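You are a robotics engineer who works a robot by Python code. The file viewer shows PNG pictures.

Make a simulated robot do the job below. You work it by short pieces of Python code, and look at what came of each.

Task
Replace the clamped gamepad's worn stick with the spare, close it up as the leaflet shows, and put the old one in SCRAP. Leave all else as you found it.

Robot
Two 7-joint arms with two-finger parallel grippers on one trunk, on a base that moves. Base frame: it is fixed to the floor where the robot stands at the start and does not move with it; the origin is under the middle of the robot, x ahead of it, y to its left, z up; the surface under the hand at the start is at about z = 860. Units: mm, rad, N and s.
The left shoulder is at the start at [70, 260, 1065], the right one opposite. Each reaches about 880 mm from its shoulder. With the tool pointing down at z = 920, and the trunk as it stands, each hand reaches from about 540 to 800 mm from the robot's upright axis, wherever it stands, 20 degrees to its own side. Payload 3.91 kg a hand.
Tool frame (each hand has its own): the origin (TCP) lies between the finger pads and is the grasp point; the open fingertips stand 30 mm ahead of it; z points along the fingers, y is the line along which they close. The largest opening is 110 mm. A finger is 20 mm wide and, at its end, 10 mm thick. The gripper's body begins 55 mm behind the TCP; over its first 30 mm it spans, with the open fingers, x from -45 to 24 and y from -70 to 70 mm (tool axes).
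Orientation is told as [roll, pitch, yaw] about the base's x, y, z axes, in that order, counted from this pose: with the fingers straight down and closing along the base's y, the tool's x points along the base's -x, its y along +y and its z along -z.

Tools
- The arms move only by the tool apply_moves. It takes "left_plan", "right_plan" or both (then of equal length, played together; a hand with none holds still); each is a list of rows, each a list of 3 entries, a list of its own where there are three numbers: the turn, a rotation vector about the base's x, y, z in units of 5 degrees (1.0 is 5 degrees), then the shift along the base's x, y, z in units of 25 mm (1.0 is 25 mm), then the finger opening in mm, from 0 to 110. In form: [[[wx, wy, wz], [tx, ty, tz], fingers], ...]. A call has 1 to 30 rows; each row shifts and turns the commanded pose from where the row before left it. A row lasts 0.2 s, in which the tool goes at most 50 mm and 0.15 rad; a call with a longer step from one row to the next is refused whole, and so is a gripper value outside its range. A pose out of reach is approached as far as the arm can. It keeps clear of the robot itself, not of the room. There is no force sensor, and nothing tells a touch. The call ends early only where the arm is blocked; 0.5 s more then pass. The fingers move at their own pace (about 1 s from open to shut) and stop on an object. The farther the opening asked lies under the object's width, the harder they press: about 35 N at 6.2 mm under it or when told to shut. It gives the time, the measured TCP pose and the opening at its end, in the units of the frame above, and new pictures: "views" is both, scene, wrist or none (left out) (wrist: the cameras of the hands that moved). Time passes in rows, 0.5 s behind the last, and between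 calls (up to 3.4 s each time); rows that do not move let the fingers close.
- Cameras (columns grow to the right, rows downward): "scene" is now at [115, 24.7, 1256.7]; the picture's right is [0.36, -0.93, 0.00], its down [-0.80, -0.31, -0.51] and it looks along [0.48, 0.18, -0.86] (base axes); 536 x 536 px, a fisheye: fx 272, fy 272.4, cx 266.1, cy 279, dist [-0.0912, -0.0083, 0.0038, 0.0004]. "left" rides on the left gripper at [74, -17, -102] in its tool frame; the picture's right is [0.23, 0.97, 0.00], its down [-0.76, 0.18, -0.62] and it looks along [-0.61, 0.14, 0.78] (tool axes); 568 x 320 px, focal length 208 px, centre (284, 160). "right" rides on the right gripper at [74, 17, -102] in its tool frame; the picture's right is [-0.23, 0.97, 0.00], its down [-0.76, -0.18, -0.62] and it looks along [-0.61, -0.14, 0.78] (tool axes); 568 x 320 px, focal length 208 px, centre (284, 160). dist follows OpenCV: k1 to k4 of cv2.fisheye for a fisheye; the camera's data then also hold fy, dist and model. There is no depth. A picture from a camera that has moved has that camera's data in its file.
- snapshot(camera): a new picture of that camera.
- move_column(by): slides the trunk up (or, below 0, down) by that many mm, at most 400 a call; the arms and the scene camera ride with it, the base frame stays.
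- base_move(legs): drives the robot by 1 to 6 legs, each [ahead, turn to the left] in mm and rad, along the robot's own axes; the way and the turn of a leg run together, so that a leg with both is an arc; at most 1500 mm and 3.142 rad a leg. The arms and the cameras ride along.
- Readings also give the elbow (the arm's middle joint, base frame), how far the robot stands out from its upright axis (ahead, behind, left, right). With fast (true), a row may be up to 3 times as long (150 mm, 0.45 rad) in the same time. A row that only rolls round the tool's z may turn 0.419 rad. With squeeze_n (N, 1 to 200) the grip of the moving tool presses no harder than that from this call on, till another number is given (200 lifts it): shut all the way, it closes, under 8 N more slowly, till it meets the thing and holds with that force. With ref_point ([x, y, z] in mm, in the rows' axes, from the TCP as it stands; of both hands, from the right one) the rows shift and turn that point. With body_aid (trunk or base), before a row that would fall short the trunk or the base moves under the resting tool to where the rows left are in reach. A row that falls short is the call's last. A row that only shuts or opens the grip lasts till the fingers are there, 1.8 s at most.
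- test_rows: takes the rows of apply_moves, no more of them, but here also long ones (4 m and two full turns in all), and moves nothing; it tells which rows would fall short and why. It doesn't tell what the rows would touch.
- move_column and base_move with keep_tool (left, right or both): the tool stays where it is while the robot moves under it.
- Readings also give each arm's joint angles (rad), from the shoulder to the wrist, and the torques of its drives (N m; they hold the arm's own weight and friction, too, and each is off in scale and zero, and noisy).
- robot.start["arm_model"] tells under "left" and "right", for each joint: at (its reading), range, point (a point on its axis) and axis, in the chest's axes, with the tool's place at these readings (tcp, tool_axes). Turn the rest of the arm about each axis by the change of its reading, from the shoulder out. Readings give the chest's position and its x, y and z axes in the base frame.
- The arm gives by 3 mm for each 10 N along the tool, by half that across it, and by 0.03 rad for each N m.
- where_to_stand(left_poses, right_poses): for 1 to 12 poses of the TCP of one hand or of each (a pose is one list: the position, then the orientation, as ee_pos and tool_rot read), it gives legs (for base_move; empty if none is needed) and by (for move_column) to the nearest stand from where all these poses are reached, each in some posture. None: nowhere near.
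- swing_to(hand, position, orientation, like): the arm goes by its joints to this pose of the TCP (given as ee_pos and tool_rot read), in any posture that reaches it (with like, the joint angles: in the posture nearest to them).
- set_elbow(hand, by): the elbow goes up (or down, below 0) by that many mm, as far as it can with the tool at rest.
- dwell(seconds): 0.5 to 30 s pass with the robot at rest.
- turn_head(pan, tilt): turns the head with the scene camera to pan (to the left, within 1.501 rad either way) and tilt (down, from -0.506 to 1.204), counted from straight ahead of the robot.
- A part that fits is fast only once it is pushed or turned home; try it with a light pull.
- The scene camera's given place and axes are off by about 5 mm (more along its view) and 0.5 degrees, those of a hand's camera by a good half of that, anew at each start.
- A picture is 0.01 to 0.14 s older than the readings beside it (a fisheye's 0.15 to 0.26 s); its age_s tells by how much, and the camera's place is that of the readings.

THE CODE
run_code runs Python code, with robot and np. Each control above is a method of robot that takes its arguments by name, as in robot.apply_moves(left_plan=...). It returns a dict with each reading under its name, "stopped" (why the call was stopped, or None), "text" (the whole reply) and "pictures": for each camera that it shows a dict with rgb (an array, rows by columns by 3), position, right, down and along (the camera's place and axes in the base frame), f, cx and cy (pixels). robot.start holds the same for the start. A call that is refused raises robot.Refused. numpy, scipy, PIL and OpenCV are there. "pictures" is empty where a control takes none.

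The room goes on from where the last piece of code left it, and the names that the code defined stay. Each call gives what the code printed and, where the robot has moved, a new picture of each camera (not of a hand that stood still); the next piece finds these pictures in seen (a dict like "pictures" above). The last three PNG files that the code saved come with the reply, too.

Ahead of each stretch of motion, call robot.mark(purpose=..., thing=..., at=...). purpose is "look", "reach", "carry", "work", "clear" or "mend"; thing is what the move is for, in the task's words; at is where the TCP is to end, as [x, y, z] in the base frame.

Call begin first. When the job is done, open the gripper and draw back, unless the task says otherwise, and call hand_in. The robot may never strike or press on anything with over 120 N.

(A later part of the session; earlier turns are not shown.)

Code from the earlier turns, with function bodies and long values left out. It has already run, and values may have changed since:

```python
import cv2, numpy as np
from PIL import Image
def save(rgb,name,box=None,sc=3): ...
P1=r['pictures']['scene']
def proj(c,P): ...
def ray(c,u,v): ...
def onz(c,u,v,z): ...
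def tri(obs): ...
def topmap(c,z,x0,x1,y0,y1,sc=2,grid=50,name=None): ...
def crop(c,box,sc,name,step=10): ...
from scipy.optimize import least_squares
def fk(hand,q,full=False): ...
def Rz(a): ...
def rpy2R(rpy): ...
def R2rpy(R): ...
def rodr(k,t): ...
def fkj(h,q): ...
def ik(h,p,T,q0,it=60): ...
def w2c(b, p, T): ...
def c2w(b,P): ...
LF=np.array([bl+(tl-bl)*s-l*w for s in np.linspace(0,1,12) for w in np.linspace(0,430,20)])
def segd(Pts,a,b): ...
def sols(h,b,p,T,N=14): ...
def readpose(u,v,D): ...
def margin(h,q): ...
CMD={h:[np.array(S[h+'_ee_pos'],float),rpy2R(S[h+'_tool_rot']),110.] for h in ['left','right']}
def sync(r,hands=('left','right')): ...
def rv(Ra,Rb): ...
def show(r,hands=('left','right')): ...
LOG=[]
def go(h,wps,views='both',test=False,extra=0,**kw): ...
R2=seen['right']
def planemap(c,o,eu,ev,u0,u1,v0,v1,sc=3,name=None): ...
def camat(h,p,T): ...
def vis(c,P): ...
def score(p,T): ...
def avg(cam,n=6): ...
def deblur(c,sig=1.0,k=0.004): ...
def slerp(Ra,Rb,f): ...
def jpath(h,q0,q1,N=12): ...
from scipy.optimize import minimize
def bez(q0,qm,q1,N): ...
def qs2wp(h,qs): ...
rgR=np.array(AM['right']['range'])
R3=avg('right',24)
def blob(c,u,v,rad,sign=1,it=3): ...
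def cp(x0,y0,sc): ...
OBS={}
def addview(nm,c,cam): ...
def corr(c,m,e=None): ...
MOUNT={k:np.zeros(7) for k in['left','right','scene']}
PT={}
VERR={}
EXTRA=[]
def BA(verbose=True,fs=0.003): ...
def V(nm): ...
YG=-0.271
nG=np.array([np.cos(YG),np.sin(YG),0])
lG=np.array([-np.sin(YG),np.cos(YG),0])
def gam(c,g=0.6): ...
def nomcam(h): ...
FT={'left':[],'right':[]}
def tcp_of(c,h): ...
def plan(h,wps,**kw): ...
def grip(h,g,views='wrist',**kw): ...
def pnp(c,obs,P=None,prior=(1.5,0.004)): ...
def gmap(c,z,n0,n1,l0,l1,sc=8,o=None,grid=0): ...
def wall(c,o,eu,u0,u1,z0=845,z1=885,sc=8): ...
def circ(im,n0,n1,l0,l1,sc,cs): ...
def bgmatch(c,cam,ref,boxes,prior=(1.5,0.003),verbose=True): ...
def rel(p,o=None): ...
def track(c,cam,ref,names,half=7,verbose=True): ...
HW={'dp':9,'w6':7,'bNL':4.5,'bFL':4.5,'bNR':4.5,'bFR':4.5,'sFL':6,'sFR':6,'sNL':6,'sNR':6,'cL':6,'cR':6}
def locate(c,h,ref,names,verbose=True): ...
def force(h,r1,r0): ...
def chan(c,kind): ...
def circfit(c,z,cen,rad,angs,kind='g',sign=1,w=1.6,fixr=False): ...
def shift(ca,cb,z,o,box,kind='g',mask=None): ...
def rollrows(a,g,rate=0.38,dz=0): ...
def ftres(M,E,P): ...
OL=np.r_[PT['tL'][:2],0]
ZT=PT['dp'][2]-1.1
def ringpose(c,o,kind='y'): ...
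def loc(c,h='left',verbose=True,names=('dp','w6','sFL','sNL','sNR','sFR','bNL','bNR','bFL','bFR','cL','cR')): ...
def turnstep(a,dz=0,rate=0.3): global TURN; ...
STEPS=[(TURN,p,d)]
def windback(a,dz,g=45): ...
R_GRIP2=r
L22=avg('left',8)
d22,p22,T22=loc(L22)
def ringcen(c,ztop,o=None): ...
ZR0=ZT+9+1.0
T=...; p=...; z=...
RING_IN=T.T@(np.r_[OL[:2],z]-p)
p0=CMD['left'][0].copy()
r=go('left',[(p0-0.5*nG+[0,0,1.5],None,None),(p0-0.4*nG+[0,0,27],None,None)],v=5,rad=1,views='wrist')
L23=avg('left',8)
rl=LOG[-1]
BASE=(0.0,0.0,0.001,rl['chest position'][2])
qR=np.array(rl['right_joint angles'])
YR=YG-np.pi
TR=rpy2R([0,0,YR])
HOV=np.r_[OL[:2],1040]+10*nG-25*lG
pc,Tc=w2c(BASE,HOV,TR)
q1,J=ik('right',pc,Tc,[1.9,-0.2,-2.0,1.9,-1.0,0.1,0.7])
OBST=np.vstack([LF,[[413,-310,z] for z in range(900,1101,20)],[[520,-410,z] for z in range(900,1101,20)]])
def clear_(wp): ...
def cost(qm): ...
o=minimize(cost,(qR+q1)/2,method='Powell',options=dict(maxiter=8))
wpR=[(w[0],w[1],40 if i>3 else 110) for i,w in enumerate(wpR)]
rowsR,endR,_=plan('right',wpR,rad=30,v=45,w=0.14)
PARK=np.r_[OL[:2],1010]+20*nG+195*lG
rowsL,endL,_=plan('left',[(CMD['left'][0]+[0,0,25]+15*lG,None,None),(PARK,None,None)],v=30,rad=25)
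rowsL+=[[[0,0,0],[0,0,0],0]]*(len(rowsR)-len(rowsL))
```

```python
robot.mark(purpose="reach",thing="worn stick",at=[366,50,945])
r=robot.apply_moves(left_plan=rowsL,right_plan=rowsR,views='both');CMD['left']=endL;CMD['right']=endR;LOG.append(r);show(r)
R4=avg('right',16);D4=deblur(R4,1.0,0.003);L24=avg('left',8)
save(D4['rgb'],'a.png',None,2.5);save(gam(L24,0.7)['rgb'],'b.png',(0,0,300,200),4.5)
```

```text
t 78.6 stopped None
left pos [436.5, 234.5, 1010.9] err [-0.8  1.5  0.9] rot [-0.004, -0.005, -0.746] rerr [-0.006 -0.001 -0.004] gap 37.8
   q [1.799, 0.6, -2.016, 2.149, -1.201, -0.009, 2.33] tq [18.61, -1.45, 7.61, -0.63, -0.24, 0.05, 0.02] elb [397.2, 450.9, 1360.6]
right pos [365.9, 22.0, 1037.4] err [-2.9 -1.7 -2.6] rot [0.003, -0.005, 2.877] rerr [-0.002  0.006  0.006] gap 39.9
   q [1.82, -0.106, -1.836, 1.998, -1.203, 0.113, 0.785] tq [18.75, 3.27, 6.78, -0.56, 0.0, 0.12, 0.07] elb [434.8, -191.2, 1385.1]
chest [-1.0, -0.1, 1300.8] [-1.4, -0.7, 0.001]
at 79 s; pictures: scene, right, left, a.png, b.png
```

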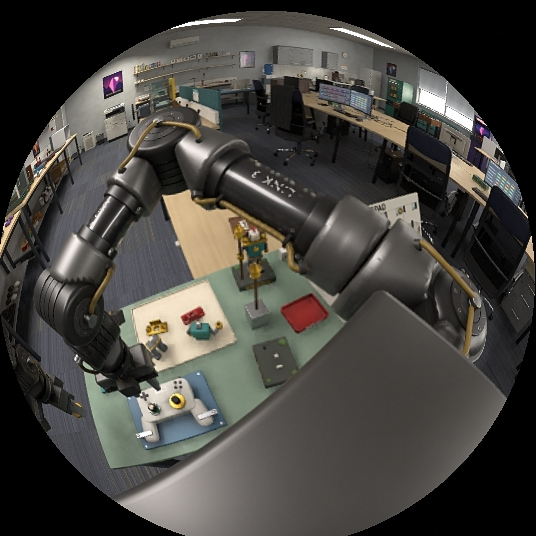

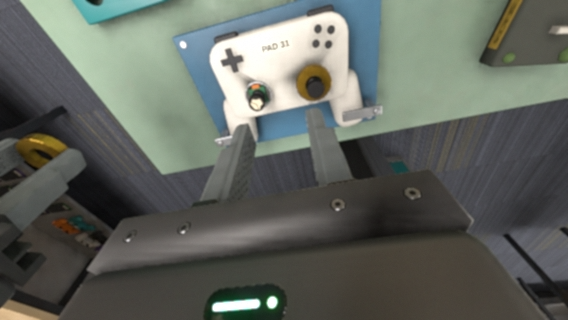

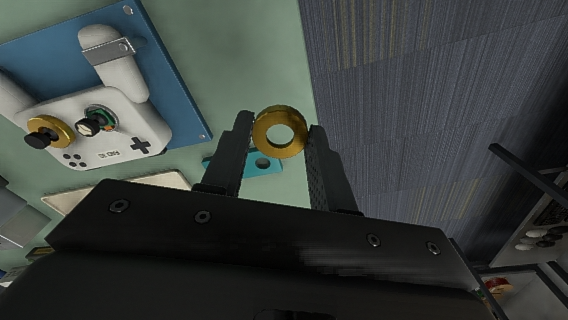

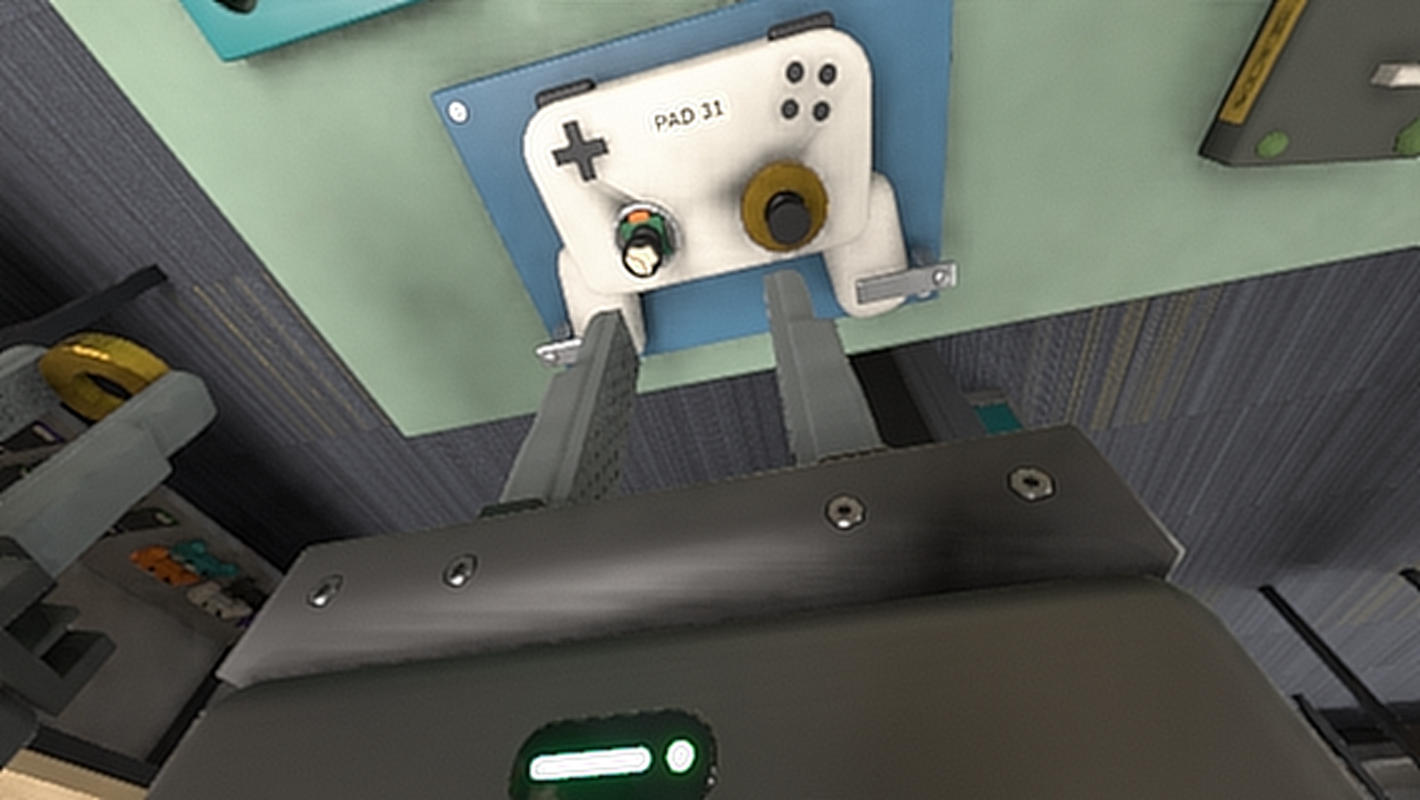

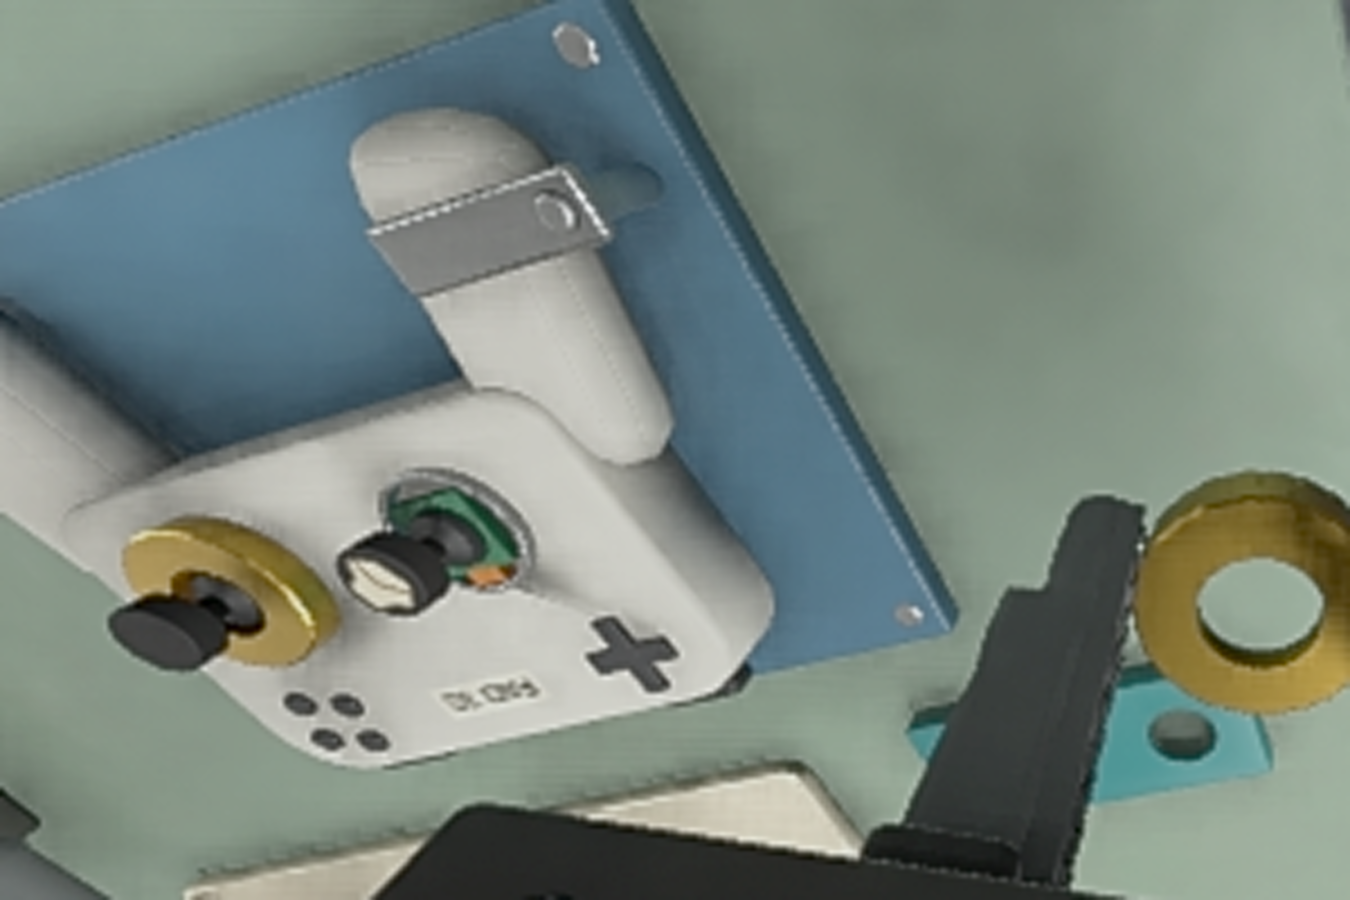

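```python
def autoobs(c,h,names=('dp','w6','sFL','sNL','sNR','sFR','bNL','bNR','bFL','bFR','cL','cR')):
    c0=corr(c,MOUNT[h]);o={}
    for k in names:
        uv=proj(c0,PT[k])
        if not(10<uv[0]<558 and 8<uv[1]<205) or (PT[k]-c0['position'])@c0['along']<20:continue
        for rf in(['L11','L21'] if k in('dp','w6') else ['L21','L10','L1']):
            if k not in OBS[rf]:continue
            t=track(c,h,V(rf),[k],verbose=False)
            if t:o.update(t);break
    return o
addview('R4',D4,'right');f=cp(0,0,2.5)
OBS['R4']=dict(dp=f(580,150),sFL=blob(R4,*f(458,111),6),bNL=blob(R4,*f(790,108),5.5,-1),bNR=blob(R4,*f(821,110),5.5,-1),bFL=blob(R4,*f(794,72),5.5,-1),bFR=blob(R4,*f(827,73),5.5,-1),cR=f(940,275),tR=f(790,222))
addview('L24',L24,'left');f=cp(0,0,4.5)
OBS['L24']=dict(dp=f(633,654),sFL=f(907,614),sNL=f(576,46),bNL=f(346,705),bNR=f(300,703),bFL=f(373,741),bFR=f(328,739),cL=f(555,211),tR=f(154,639))
for nm,d in[('La',STEPS[0][2]),('Lb',STEPS[1][2])]:
    pass
BA(False);OBS['R4'].update(autoobs(D4,'right',('dp','w6')));BA()
OL=np.r_[PT['tL'][:2],0];ORr=np.r_[PT['tR'][:2],0];O=(OL+ORr)/2;ZT=PT['dp'][2]-1.1
print(rel(tcp_of(V('R4'),'right')[0]),rel(CMD['right'][0]))
c=avg2=None
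Image.fromarray(np.hstack([topmap(corr(deblur(R2,1.0,0.01),MOUNT['right']),875,420,510,-770,-670,6,10),topmap(corr(P1,MOUNT['scene']),875,420,510,-770,-670,6,10)])).save('a.png')
```

```text
L1 rms 0.28 worst kFL 0.87 err [ 1.3 -0.7  0.4] [ 0.    -0.001  0.001]
P0 rms 0.21 worst kFL 0.43 err [ 0.2 -0.3 -0. ] [ 0.    -0.    -0.001]
P1 rms 0.18 worst dp 0.53 err [0.3 0.4 0.1] [ 0.001 -0.     0.001]
P3 rms 0.1 worst tL 0.26 err [-0.2 -0.2 -0.2] [-0.  0. -0.]
R0 rms 0.25 worst kNL 0.51 err [ 0.6  0.6 -0.3] [ 0.    -0.001  0.   ]
R2 rms 0.15 worst tR 0.42 err [ 0.  -0.6 -0.2] [-0.001  0.    -0.   ]
L2 rms 0.19 worst sFR 0.5 err [-0.2  0.2 -0.4] [0.001 0.    0.001]
L3 rms 0.11 worst tR 0.32 err [-0.2 -0.  -0.8] [-0.  0. -0.]
L4 rms 0.15 worst kFL 0.33 err [-0.2  0.9  0.6] [ 0.  0. -0.]
L5 rms 0.14 worst w4 0.29 err [-1.2 -0.5 -0. ] [-0.     0.    -0.001]
L7 rms 0.32 worst sFL 0.7 err [-0.7  0.2  0.4] [-0.  0. -0.]
L8 rms 0.2 worst sFL 0.3 err [-0.2  0.9 -0.8] [ 0. -0. -0.]
L10 rms 0.23 worst sFR 0.63 err [0.4 0.3 0.4] [-0.    -0.001  0.   ]
L11 rms 0.22 worst w1 0.69 err [-0.8 -0.8 -0.3] [ 0.  0. -0.]
L21 rms 0.47 worst sFR 1.99 err [-0.4  0.6  0.4] [-0.    -0.    -0.001]
L20 rms 6.78 worst bFL 16.08 err [-1.1 -0.5 -0.7] [-0.     0.001  0.   ]
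L18 rms 0.08 worst sFL 0.14 err [ 0.5 -0.5 -0.2] [-0. -0. -0.]
L16 rms 0.08 worst sNR 0.14 err [1.2 0.1 0.1] [-0.    -0.     0.001]
R4 rms 0.28 worst tR 0.83 err [ 0.5 -0.5  0.6] [-0.001  0.    -0.   ]
L24 rms 0.21 worst tR 0.53 err [0.4 0.5 0.8] [-0. -0.  0.]
left [ 2.7 -1.5  2.2] [0.001 0.    0.002 0.001] sd [0.394 0.49  0.853 0.002 0.002 0.002 0.003]
right [ 2.8 -0.  -2.8] [-0.004 -0.001  0.011  0.001] sd [0.909 1.113 1.201 0.003 0.002 0.002 0.003]
scene [6.4 3.1 7.4] [-0.006  0.003 -0.001 -0.001] sd [1.268 1.338 1.654 0.003 0.003 0.002 0.002]
bFL [392.5 -35.8 904.9] [0.4 0.4 0.9]
bFR [385.9 -46.6 904.8] [0.4 0.4 0.9]
bNL [381.8 -28.9 905. ] [0.3 0.4 0.9]
bNR [375.1 -39.7 904.9] [0.4 0.4 0.9]
cL [333.8 133.7 905.6] [0.4 0.4 0.9]
cR [278.2 -64.8 904.6] [0.5 0.5 1.1]
dp [410.1  54.9 904.9] [0.3 0.4 0.9]
kFL [394.2  67.3 916.5] [0.4 0.4 1. ]
kFR [363.9 -40.7 915.6] [0.4 0.4 0.9]
kNL [349.9  79.7 915.6] [0.3 0.3 0.9]
pb [459.3 110.4 860.6] [0.5 0.6 1.1]
pt [458.7 108.9 869.2] [0.5 0.5 1.1]
sFL [447.5 103.8 872. ] [0.4 0.4 0.9]
sFR [390.5 -97.5 871.7] [0.5 0.5 1.1]
sNL [310.5 142.3 872.3] [0.4 0.4 0.9]
sNR [253.7 -59.6 872. ] [0.5 0.5 1.1]
tL [365.7  50.6 929.5] [0.3 0.3 0.9]
tR [348.3 -11.3 929.4] [0.3 0.4 0.8]
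w1 [369.2  56.1 930.9] [0.3 0.5 1.2]
w2 [372.3  51.3 931.5] [0.3 0.5 1.1]
w3 [369.1  44.5 931.5] [0.3 0.5 1.1]
w4 [362.8  44.4 931.4] [0.3 0.5 1.2]
w5 [358.8  50.3 930.2] [0.3 0.5 1.2]
w6 [365.6  50.7 931.6] [0.3 0.3 0.8]
[   8.63  -29.08 1038.59] [  10.22  -25.07 1040.  ]
at 79 s; pictures: a.png
```

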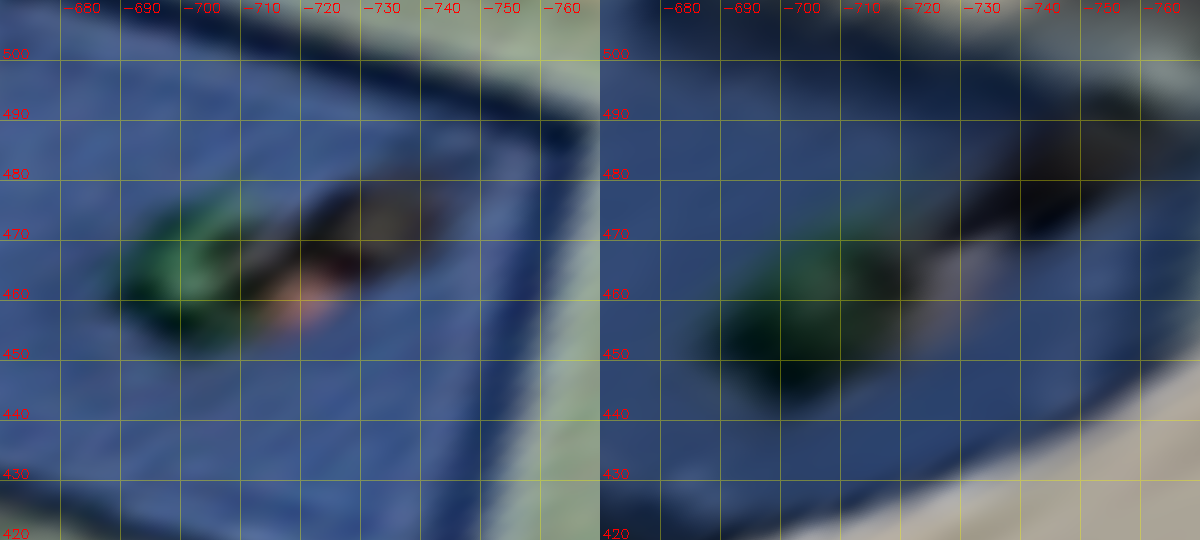

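```python
OBS['L20'].pop('bFL');OBS['L21'].pop('sFR')
r=go('right',[(np.r_[OL[:2],972]+1.5*nG+3.5*lG,None,30)],v=25,views='both')
R5=avg('right',16);D5=deblur(R5,1.0,0.003);L25=avg('left',8)
crop(D5,(190,20,400,200),6.5,'a.png');crop(gam(L25,0.7),(0,90,170,200),8,'b.png')
```

```text
t 80.0 stopped None
right pos [366.6, 53.8, 972.5] err [-1.4  0.3  0.5] rot [0.004, -0.005, 2.877] rerr [-0.003  0.006  0.006] gap 30.0
   q [1.682, -0.213, -1.932, 1.836, -1.171, 0.014, 0.726] tq [19.32, 2.24, 6.71, -0.32, -0.06, 0.1, 0.15] elb [434.1, -149.5, 1330.3]
chest [-1.0, 0.3, 1300.8] [-1.4, -0.7, 0.001]
at 80 s; pictures: scene, right, a.png, b.png
```

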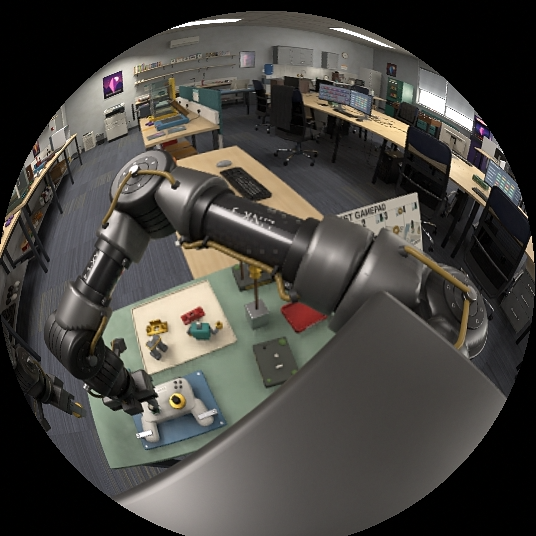

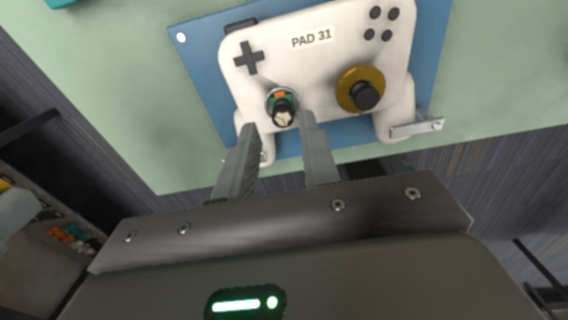

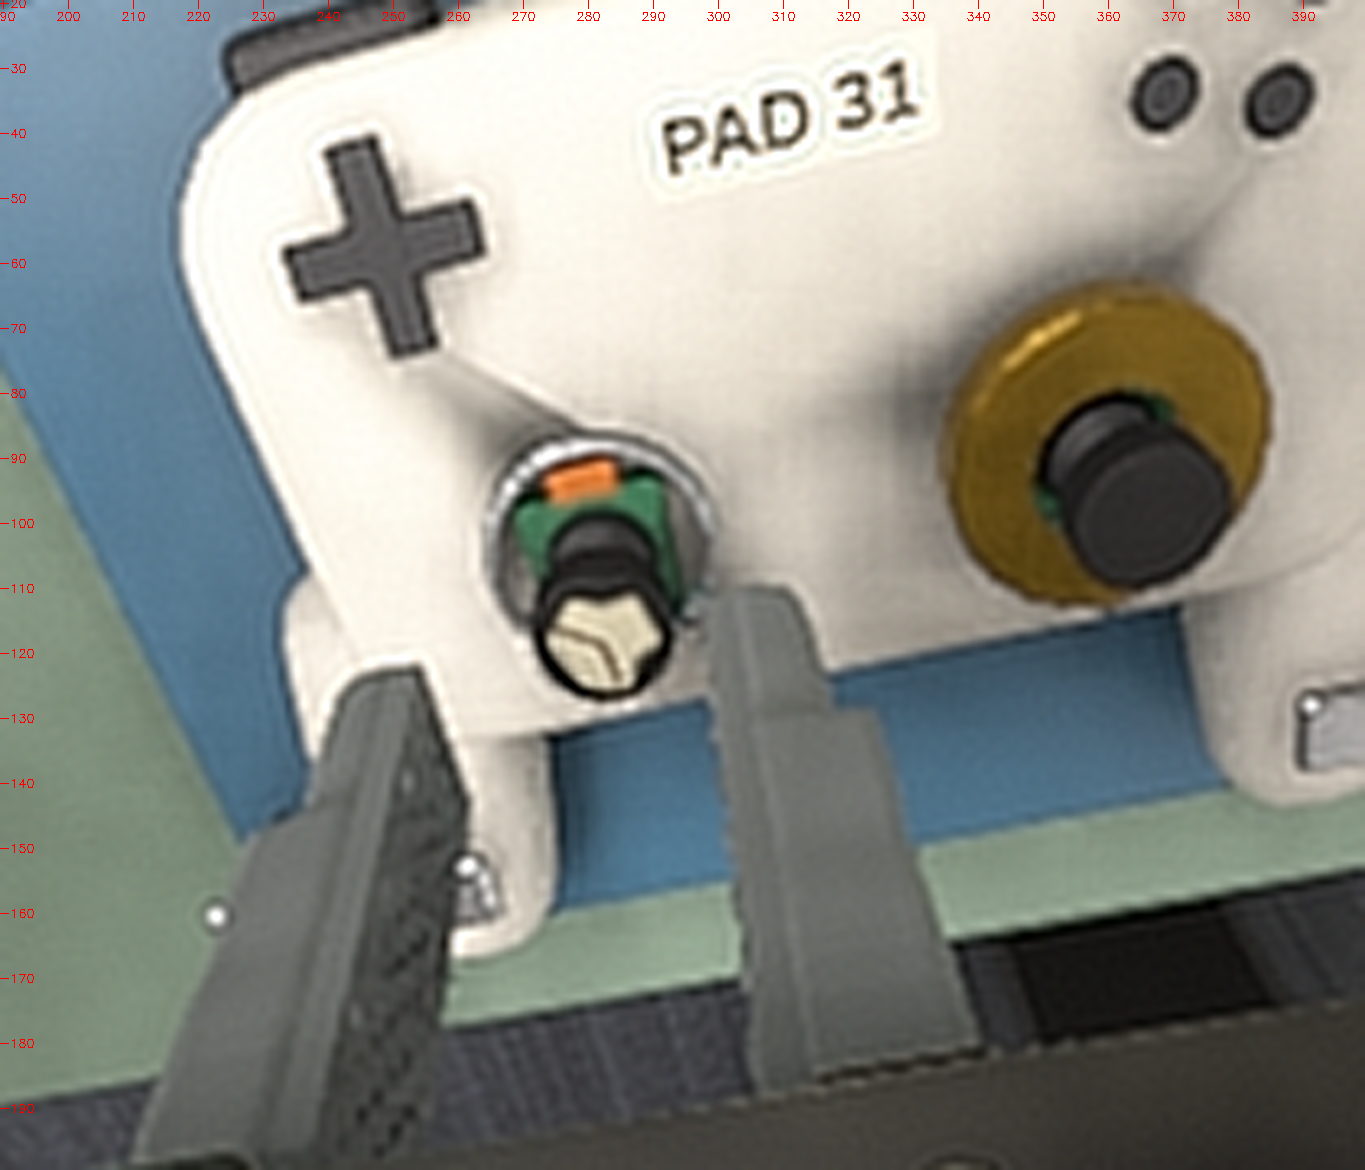

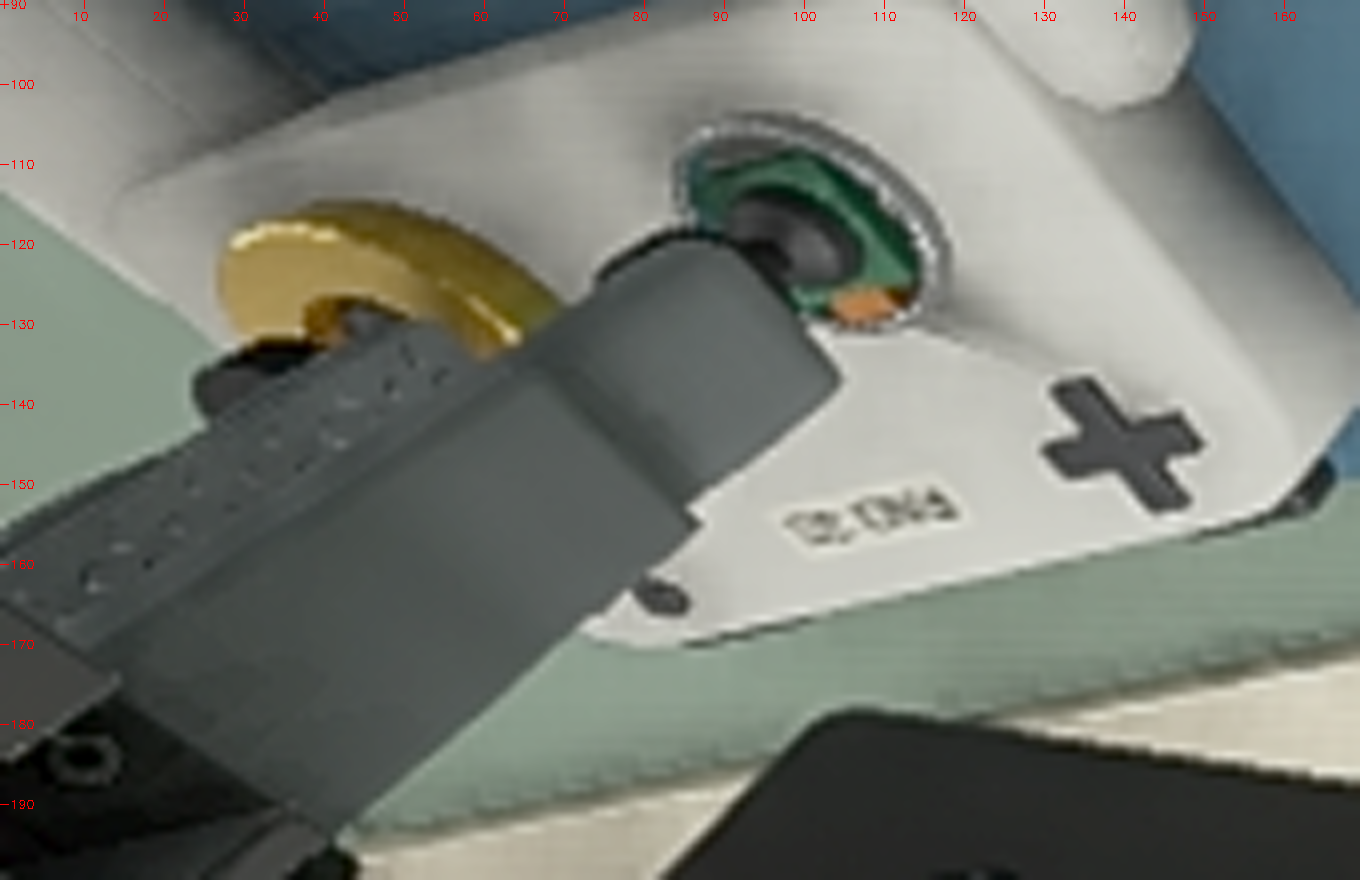

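```python
c=corr(nomcam('left'),MOUNT['left'])
FL=[(P,uv) for P,uv in FT['left'][:6]]+[((10,-22.4,30),cp(200,20,6.5)(320,593)),((10,22.4,30),cp(200,20,6.5)(759,686))]
X=np.array([x[0] for x in FL],float);U=np.array([x[1] for x in FL])
s=least_squares(lambda x:(proj(c,X+[x[0],x[1],x[2]]+np.sign(X[:,1:2])*[0,x[3],0])-U).ravel(),[0,0,0,0]);print('left tip offsets x,y,z,delta',s.x,s.fun.round(1))
DR3=deblur(R3,1.0,0.003)
ims=[[crop(gam(DR3),(185,122,225,162),11,None),crop(gam(D4),(228,114,268,154),11,None),crop(gam(D5),(234,112,274,152),11,None)],
     [crop(gam(DR3),(345,88,385,128),11,None),crop(gam(D4),(295,98,335,138),11,None),crop(gam(D5),(288,100,328,140),11,None)]]
Image.fromarray(np.vstack([np.hstack(x) for x in ims])).save('a.png')
```

```text
left tip offsets x,y,z,delta [-1.34   0.16   2.062  1.741] [ 0.5  0.5  1.  -0.7 -0.3  0.3 -0.3 -0.2 -0.1  0.4 -0.3 -0.2 -0.3 -0.1 -0.2 -0.1]
at 80 s; pictures: a.png
```

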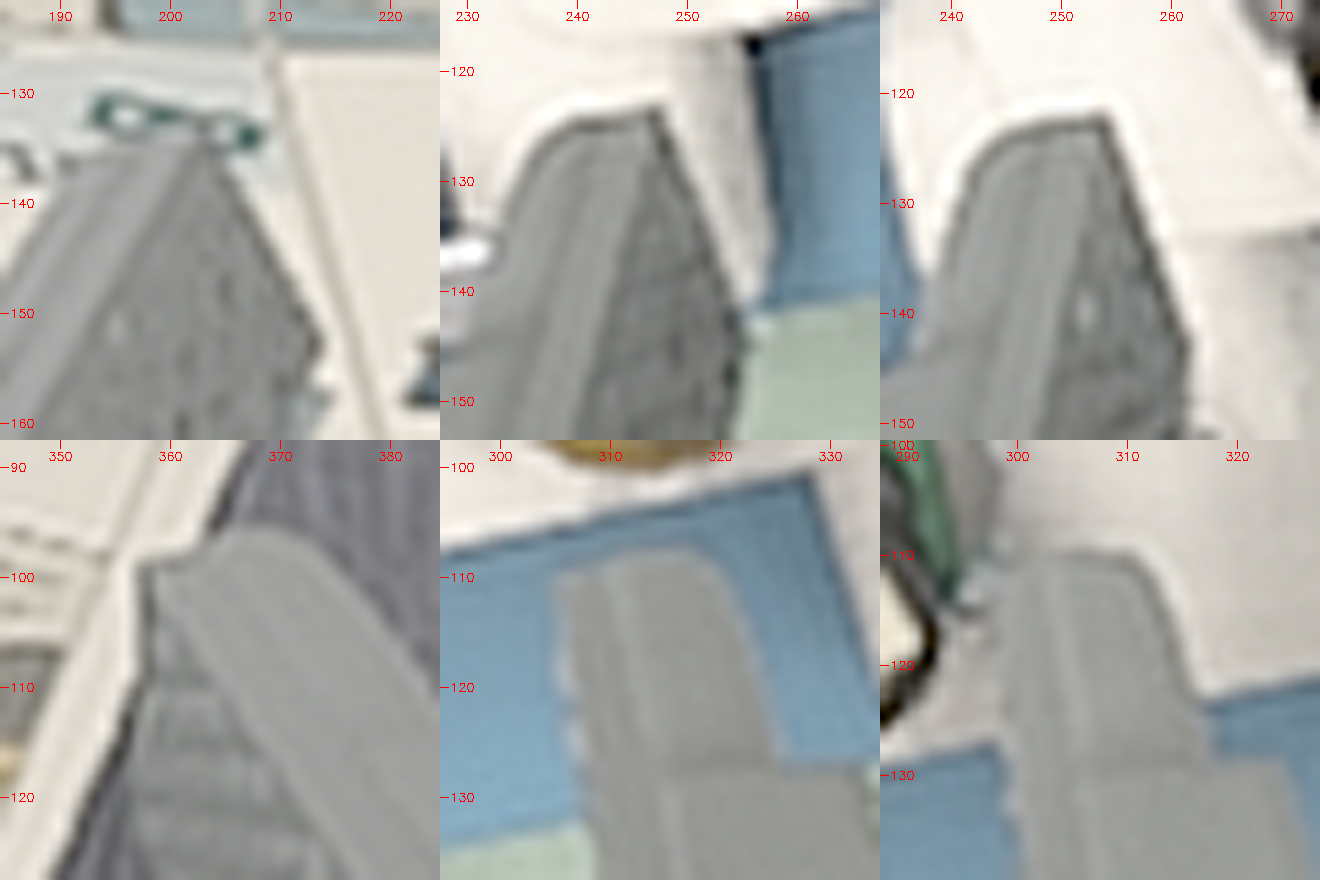

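```python
FT['right']=[((10,-54.9,30),cp(185,122,11)(205,128)),((10,-20,30),cp(228,114,11)(659-440,103)),((10,-15,30),cp(234,112,11)(1108-880,113)),
             ((10,54.9,30),cp(345,88,11)(137,565-440)),((10,20,30),cp(295,98,11)(552-440,571-440))]
FT['left']=FL
def ftres(M,E,P):
    o=[]
    for h in FT:
        c=corr(nomcam(h),M[h]);X=np.array([x[0] for x in FT[h]],float);U=np.array([x[1] for x in FT[h]])
        X=X+np.sign(X[:,1:2])*[0,1.74,0]+[-1.34,0,2.06];o.append(((proj(c,X)-U)/0.5).ravel())
    return np.concatenate(o)
EXTRA[:]=[ftres]
addview('R5',D5,'right');OBS['R5']=autoobs(D5,'right',('dp','w6','sFL','bNL','bNR','bFL','bFR','cR'));print(OBS['R5'].keys())
BA(False);print(MOUNT,ftres(MOUNT,0,0).round(1)*0.5)
OL=np.r_[PT['tL'][:2],0];ORr=np.r_[PT['tR'][:2],0];O=(OL+ORr)/2;ZT=PT['dp'][2]-1.1;print(OL,ZT,PT['tL'])
for v in['R4','R5']:p,T=tcp_of(V(v),'right');print(v,rel(p),R2rpy(T),VERR[v].round(3))
print(rel(CMD['right'][0]))
Image.fromarray(np.hstack([gmap(gam(V(v),0.8),ZT+4,-20,20,-20,20,11,OL,5) for v in('R5','R4','L24')])).save('a.png')
```

```text
dict_keys(['dp', 'w6', 'sFL', 'bNL', 'bNR', 'bFL', 'bFR'])
{'left': array([ 2.239, -1.869,  2.233, -0.001,  0.002,  0.001,  0.001]), 'right': array([ 4.091, -0.232, -2.534, -0.004, -0.001,  0.008,  0.001]), 'scene': array([ 5.781,  3.37 ,  7.335, -0.005,  0.004, -0.003, -0.001])} [ 0.5   0.35  1.05 -0.65 -0.2   0.25 -0.15 -0.15 -0.05  0.35 -0.15 -0.1  -0.25 -0.1  -0.05 -0.05  0.55 -0.45 -0.1   0.15 -0.4  -0.2  -0.2  -0.1   1.25  0.65]
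[365.382  50.588   0.   ] 903.9356165441714 [365.382  50.588 929.627]
R4 [   8.67  -28.2  1038.31] [ 0.003 -0.005  2.875] [ 0.505  0.374  0.268 -0.     0.    -0.   ]
R5 [ -1.37   2.84 971.96] [ 0.004 -0.006  2.877] [ 2.178  0.088  0.197 -0.    -0.001  0.   ]
[  1.77   3.54 972.  ]
at 80 s; pictures: a.png
```

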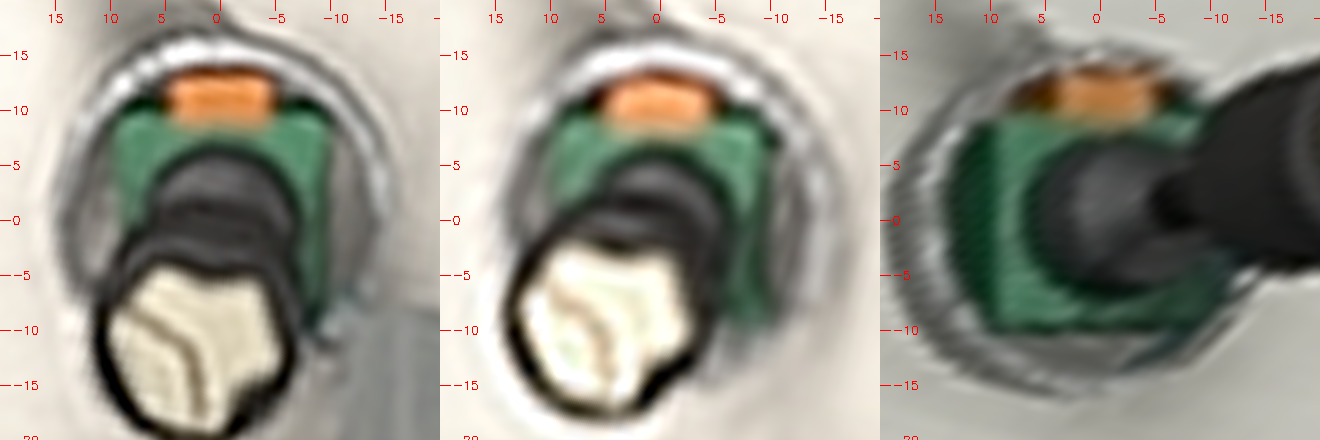

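```python
def locR(c,verbose=True,ref='R5',names=('dp','sFL','bNL','bNR','bFL','bFR','lab')):
    o={}
    c0=corr(c,MOUNT['right'])
    for k in names:
        uv=proj(c0,PT[k])
        if 10<uv[0]<558 and 8<uv[1]<200:o.update(track(c,'right',V(ref),[k],verbose=False))
    d=pnp(c0,o,prior=(1.0,0.0015));p,T=tcp_of(d,'right')
    if verbose:print(list(o),'tcp',rel(p),'tip',rel(p+T@[0,0,30]),R2rpy(T).round(4),'cmd',rel(CMD['right'][0]))
    return d,p,T
PT['lab']=np.r_[O[:2],ZT]+44*nG+0*lG;HW['lab']=8
r=go('right',[(CMD['right'][0]+1.2*nG-2.6*lG+[0,0,-8],None,None),(CMD['right'][0]+1.2*nG-2.6*lG+[0,0,-26.5],None,None)],v=10,rad=5,views='wrist')
R6=deblur(avg('right',12),1.0,0.003);d,p,T=locR(R6);crop(R6,(200,40,400,210),6.5,'a.png')
```

```text
t 81.4 stopped None
right pos [367.5, 51.4, 946.1] err [-1.   0.7  0.6] rot [0.003, -0.005, 2.877] rerr [-0.002  0.006  0.006] gap 30.0
   q [1.628, -0.213, -1.976, 1.801, -1.15, -0.031, 0.689] tq [18.17, 0.1, 6.26, -0.34, -0.01, 0.17, 0.08] elb [433.9, -151.2, 1305.3]
chest [-0.9, 0.1, 1300.8] [-1.4, -0.7, 0.001]
pnp [ 0.984  0.433  0.142  0.001 -0.     0.001] rms 0.07
['dp', 'sFL', 'bNL', 'bNR', 'bFL', 'bFR', 'lab'] tcp [  1.72   0.93 945.82] tip [  1.55   0.84 915.82] [ 0.003 -0.006  2.876] cmd [  2.97   0.94 945.5 ]
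at 81 s; pictures: scene, right, a.png
```

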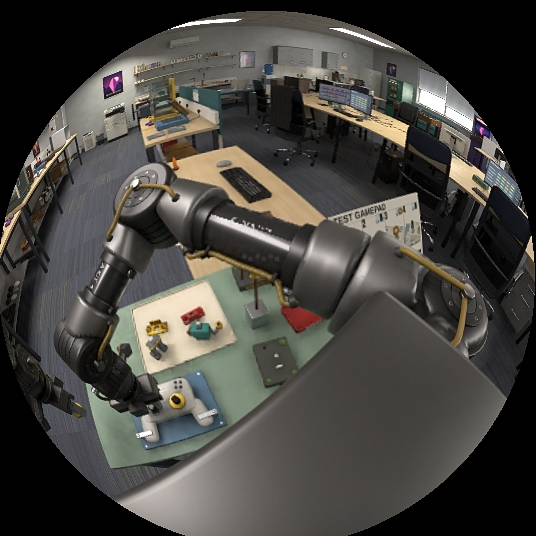

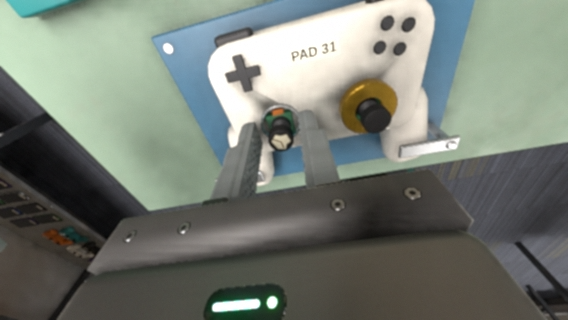

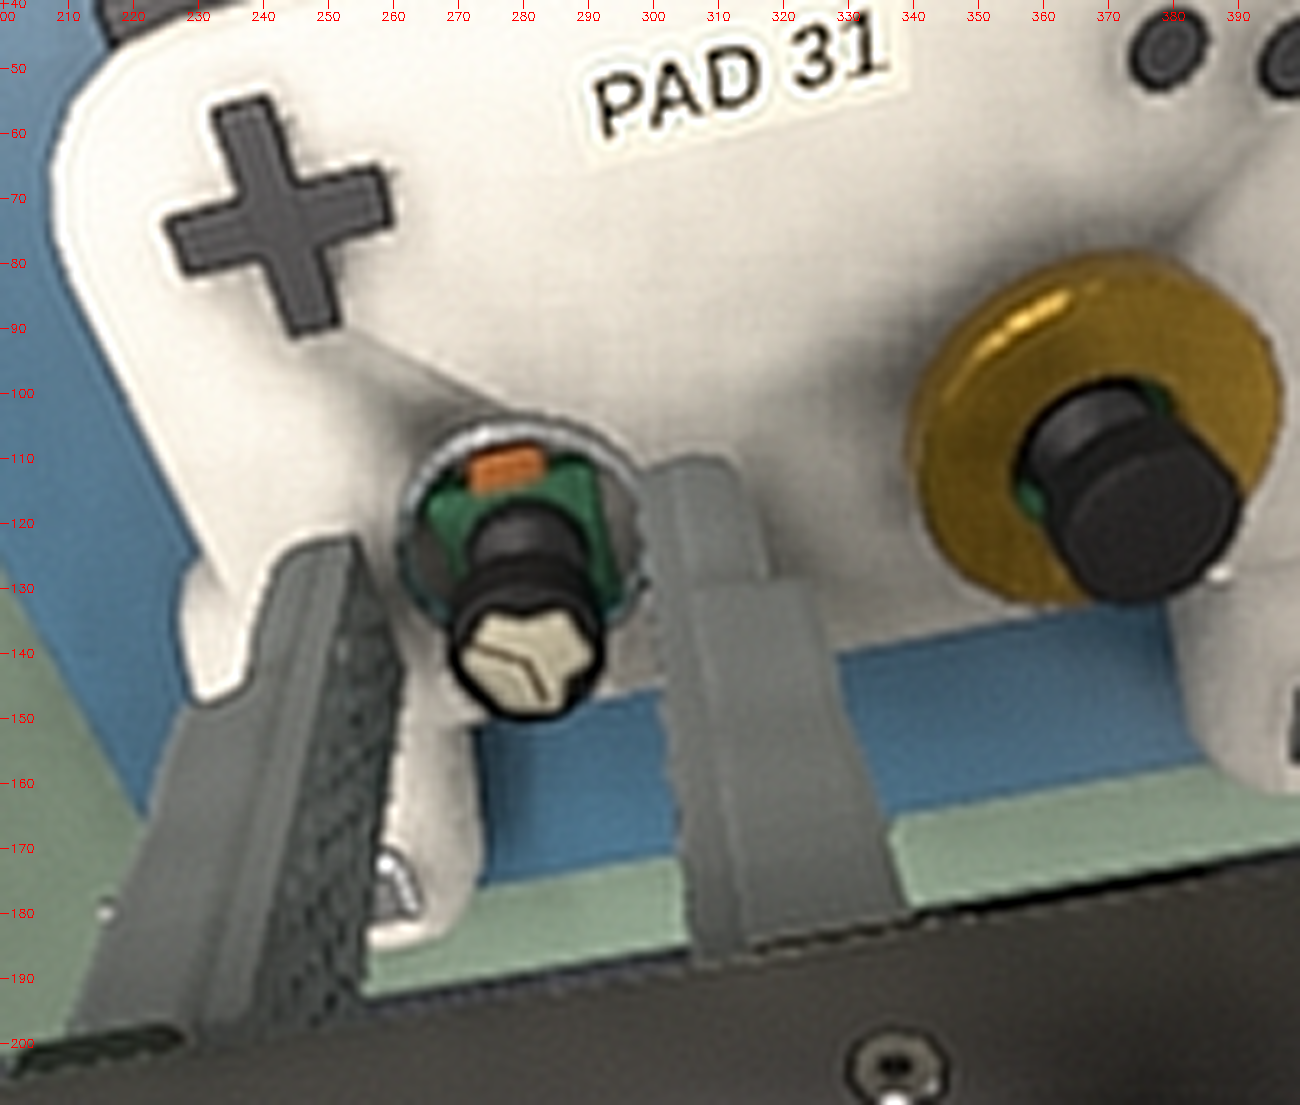

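```python
r=go('right',[(CMD['right'][0]-1.4*nG-0.9*lG,None,None)],n=1,views='none')
r=grip('right',0,views='none');RR_GRIP=r
R7=deblur(avg('right',20),1.0,0.002);d7,p7,T7=locR(R7);crop(R7,(230,80,330,170),12,'a.png')
STICK_GRASP=[CMD['right'][0].copy(),CMD['right'][1].copy()];L26=avg('left',8);crop(gam(L26,0.7),(30,90,160,190),8,'b.png')
```

```text
t 81.9 stopped None
right pos [366.0, 50.8, 944.8] err [-0.9  0.6 -0.7] rot [0.003, -0.005, 2.877] rerr [-0.002  0.006  0.006] gap 30.0
   q [1.627, -0.215, -1.976, 1.808, -1.152, -0.037, 0.696] tq [18.58, 1.53, 6.43, 0.21, -0.1, 0.08, 0.11] elb [434.3, -151.5, 1309.3]
chest [-1.0, 0.2, 1300.8] [-1.4, -0.7, 0.001]
t 82.7 stopped None
right pos [367.1, 50.2, 945.9] err [ 0.2 -0.   0.4] rot [0.003, -0.005, 2.877] rerr [-0.002  0.006  0.006] gap 16.3
   q [1.628, -0.213, -1.974, 1.812, -1.152, -0.037, 0.698] tq [18.15, 1.44, 6.08, 0.52, -0.19, 0.26, 0.17] elb [435.6, -152.3, 1309.0]
chest [-0.8, 0.4, 1300.8] [-1.4, -0.7, 0.001]
pnp [0.064 0.883 0.029 0.001 0.    0.002] rms 0.08
['dp', 'sFL', 'bNL', 'bNR', 'bFL', 'bFR', 'lab'] tcp [ -0.11  -0.09 946.24] tip [ -0.29  -0.16 916.24] [ 0.003 -0.006  2.876] cmd [  1.57   0.04 945.5 ]
at 83 s; pictures: scene, right, a.png, b.png
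```

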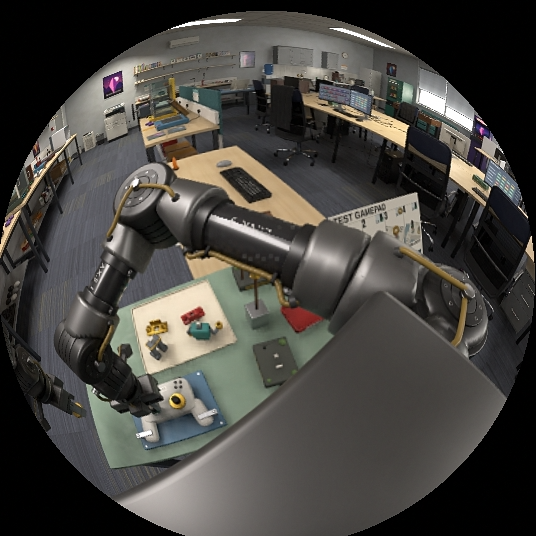

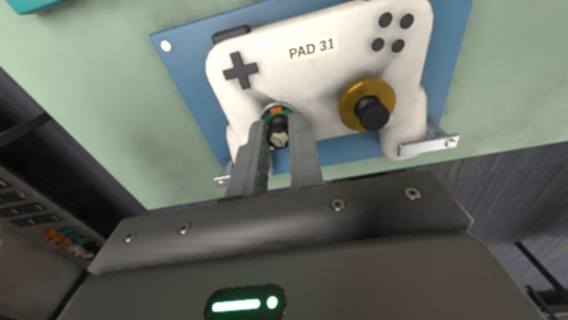

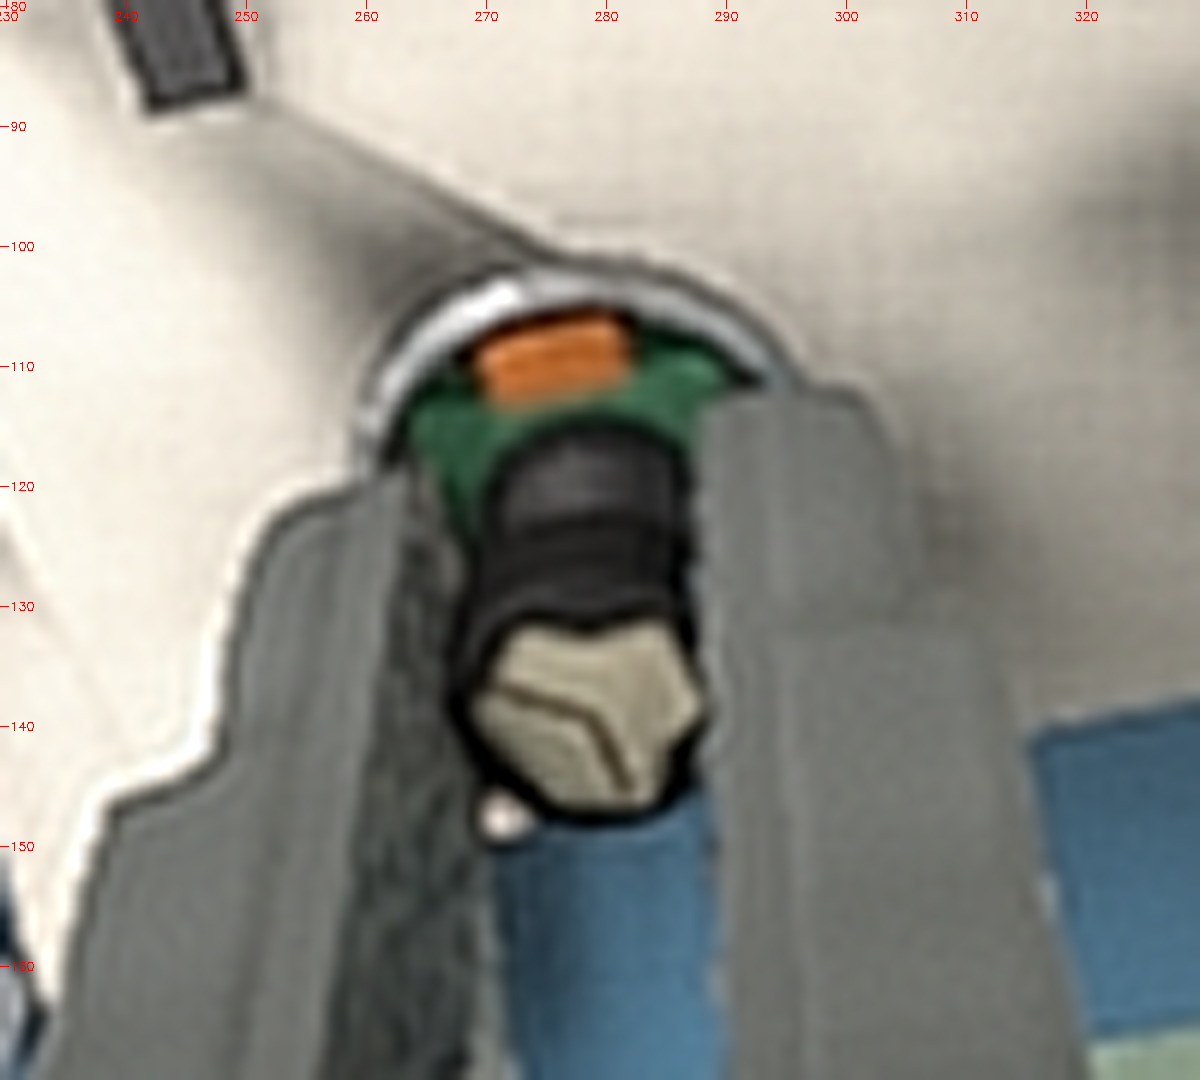

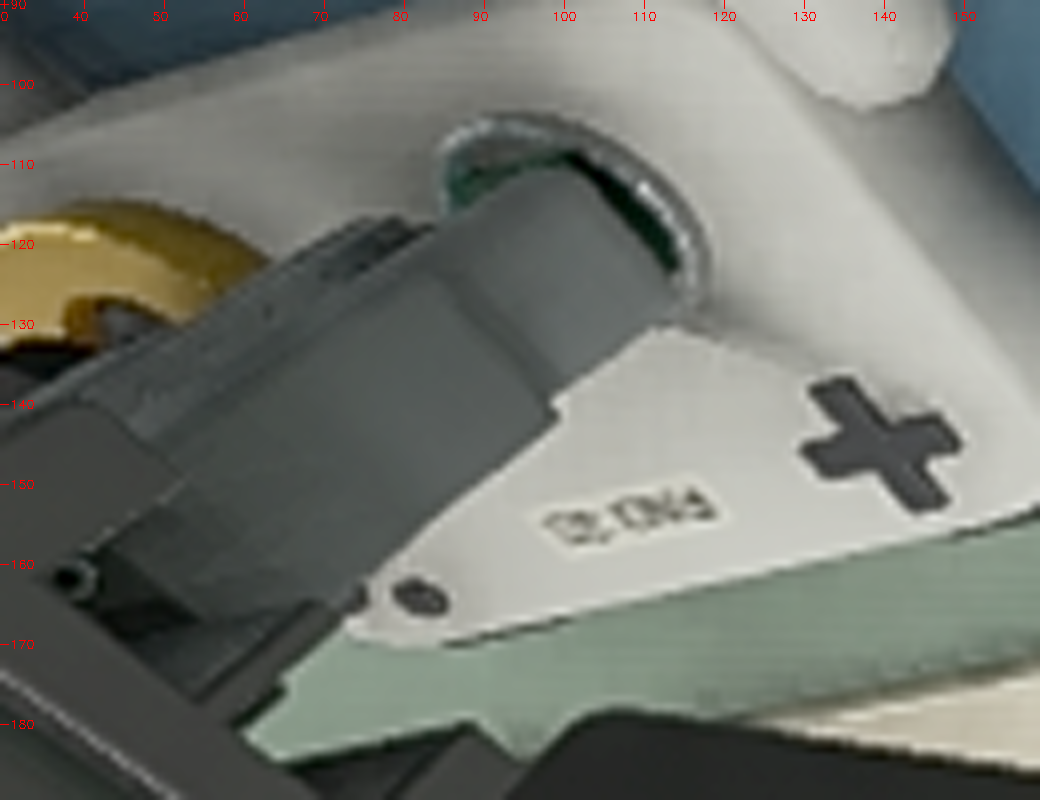

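```python
robot.mark(purpose="work",thing="worn stick",at=[366,50,974])
r=go('right',[(CMD['right'][0]+[0,0,28],None,None)],v=4,views='none');print(force('right',r,RR_GRIP))
R8=deblur(avg('right',20),1.0,0.002);d8,p8,T8=locR(R8);crop(R8,(230,70,330,170),11,'a.png')
L27=avg('left',8);crop(gam(L27,0.7),(30,90,160,190),9,'b.png')
```

```text
t 84.8 stopped None
right pos [364.9, 49.4, 974.0] err [-2.  -0.8  0.5] rot [0.004, -0.005, 2.877] rerr [-0.003  0.006  0.006] gap 16.3
   q [1.688, -0.204, -1.939, 1.852, -1.162, 0.01, 0.73] tq [19.24, 2.3, 6.78, -0.05, -0.15, 0.1, 0.15] elb [433.6, -154.6, 1329.0]
chest [0.4, 0.1, 1300.3] [-1.4, -0.7, 0.001]
(array([0.9, 0.7, 2.7]), array([-0.07,  0.56, -0.02, -0.14,  0.05,  0.06, -0.02]), -0.02)
pnp [ 1.386  0.473  0.926  0.001 -0.     0.001] rms 0.06
['dp', 'sFL', 'bNL', 'bNR', 'bFL', 'bFR', 'lab'] tcp [ -0.32  -1.03 973.54] tip [ -0.47  -1.16 943.54] [ 0.004 -0.005  2.877] cmd [  1.57   0.04 973.5 ]
at 85 s; pictures: scene, right, a.png, b.png
```

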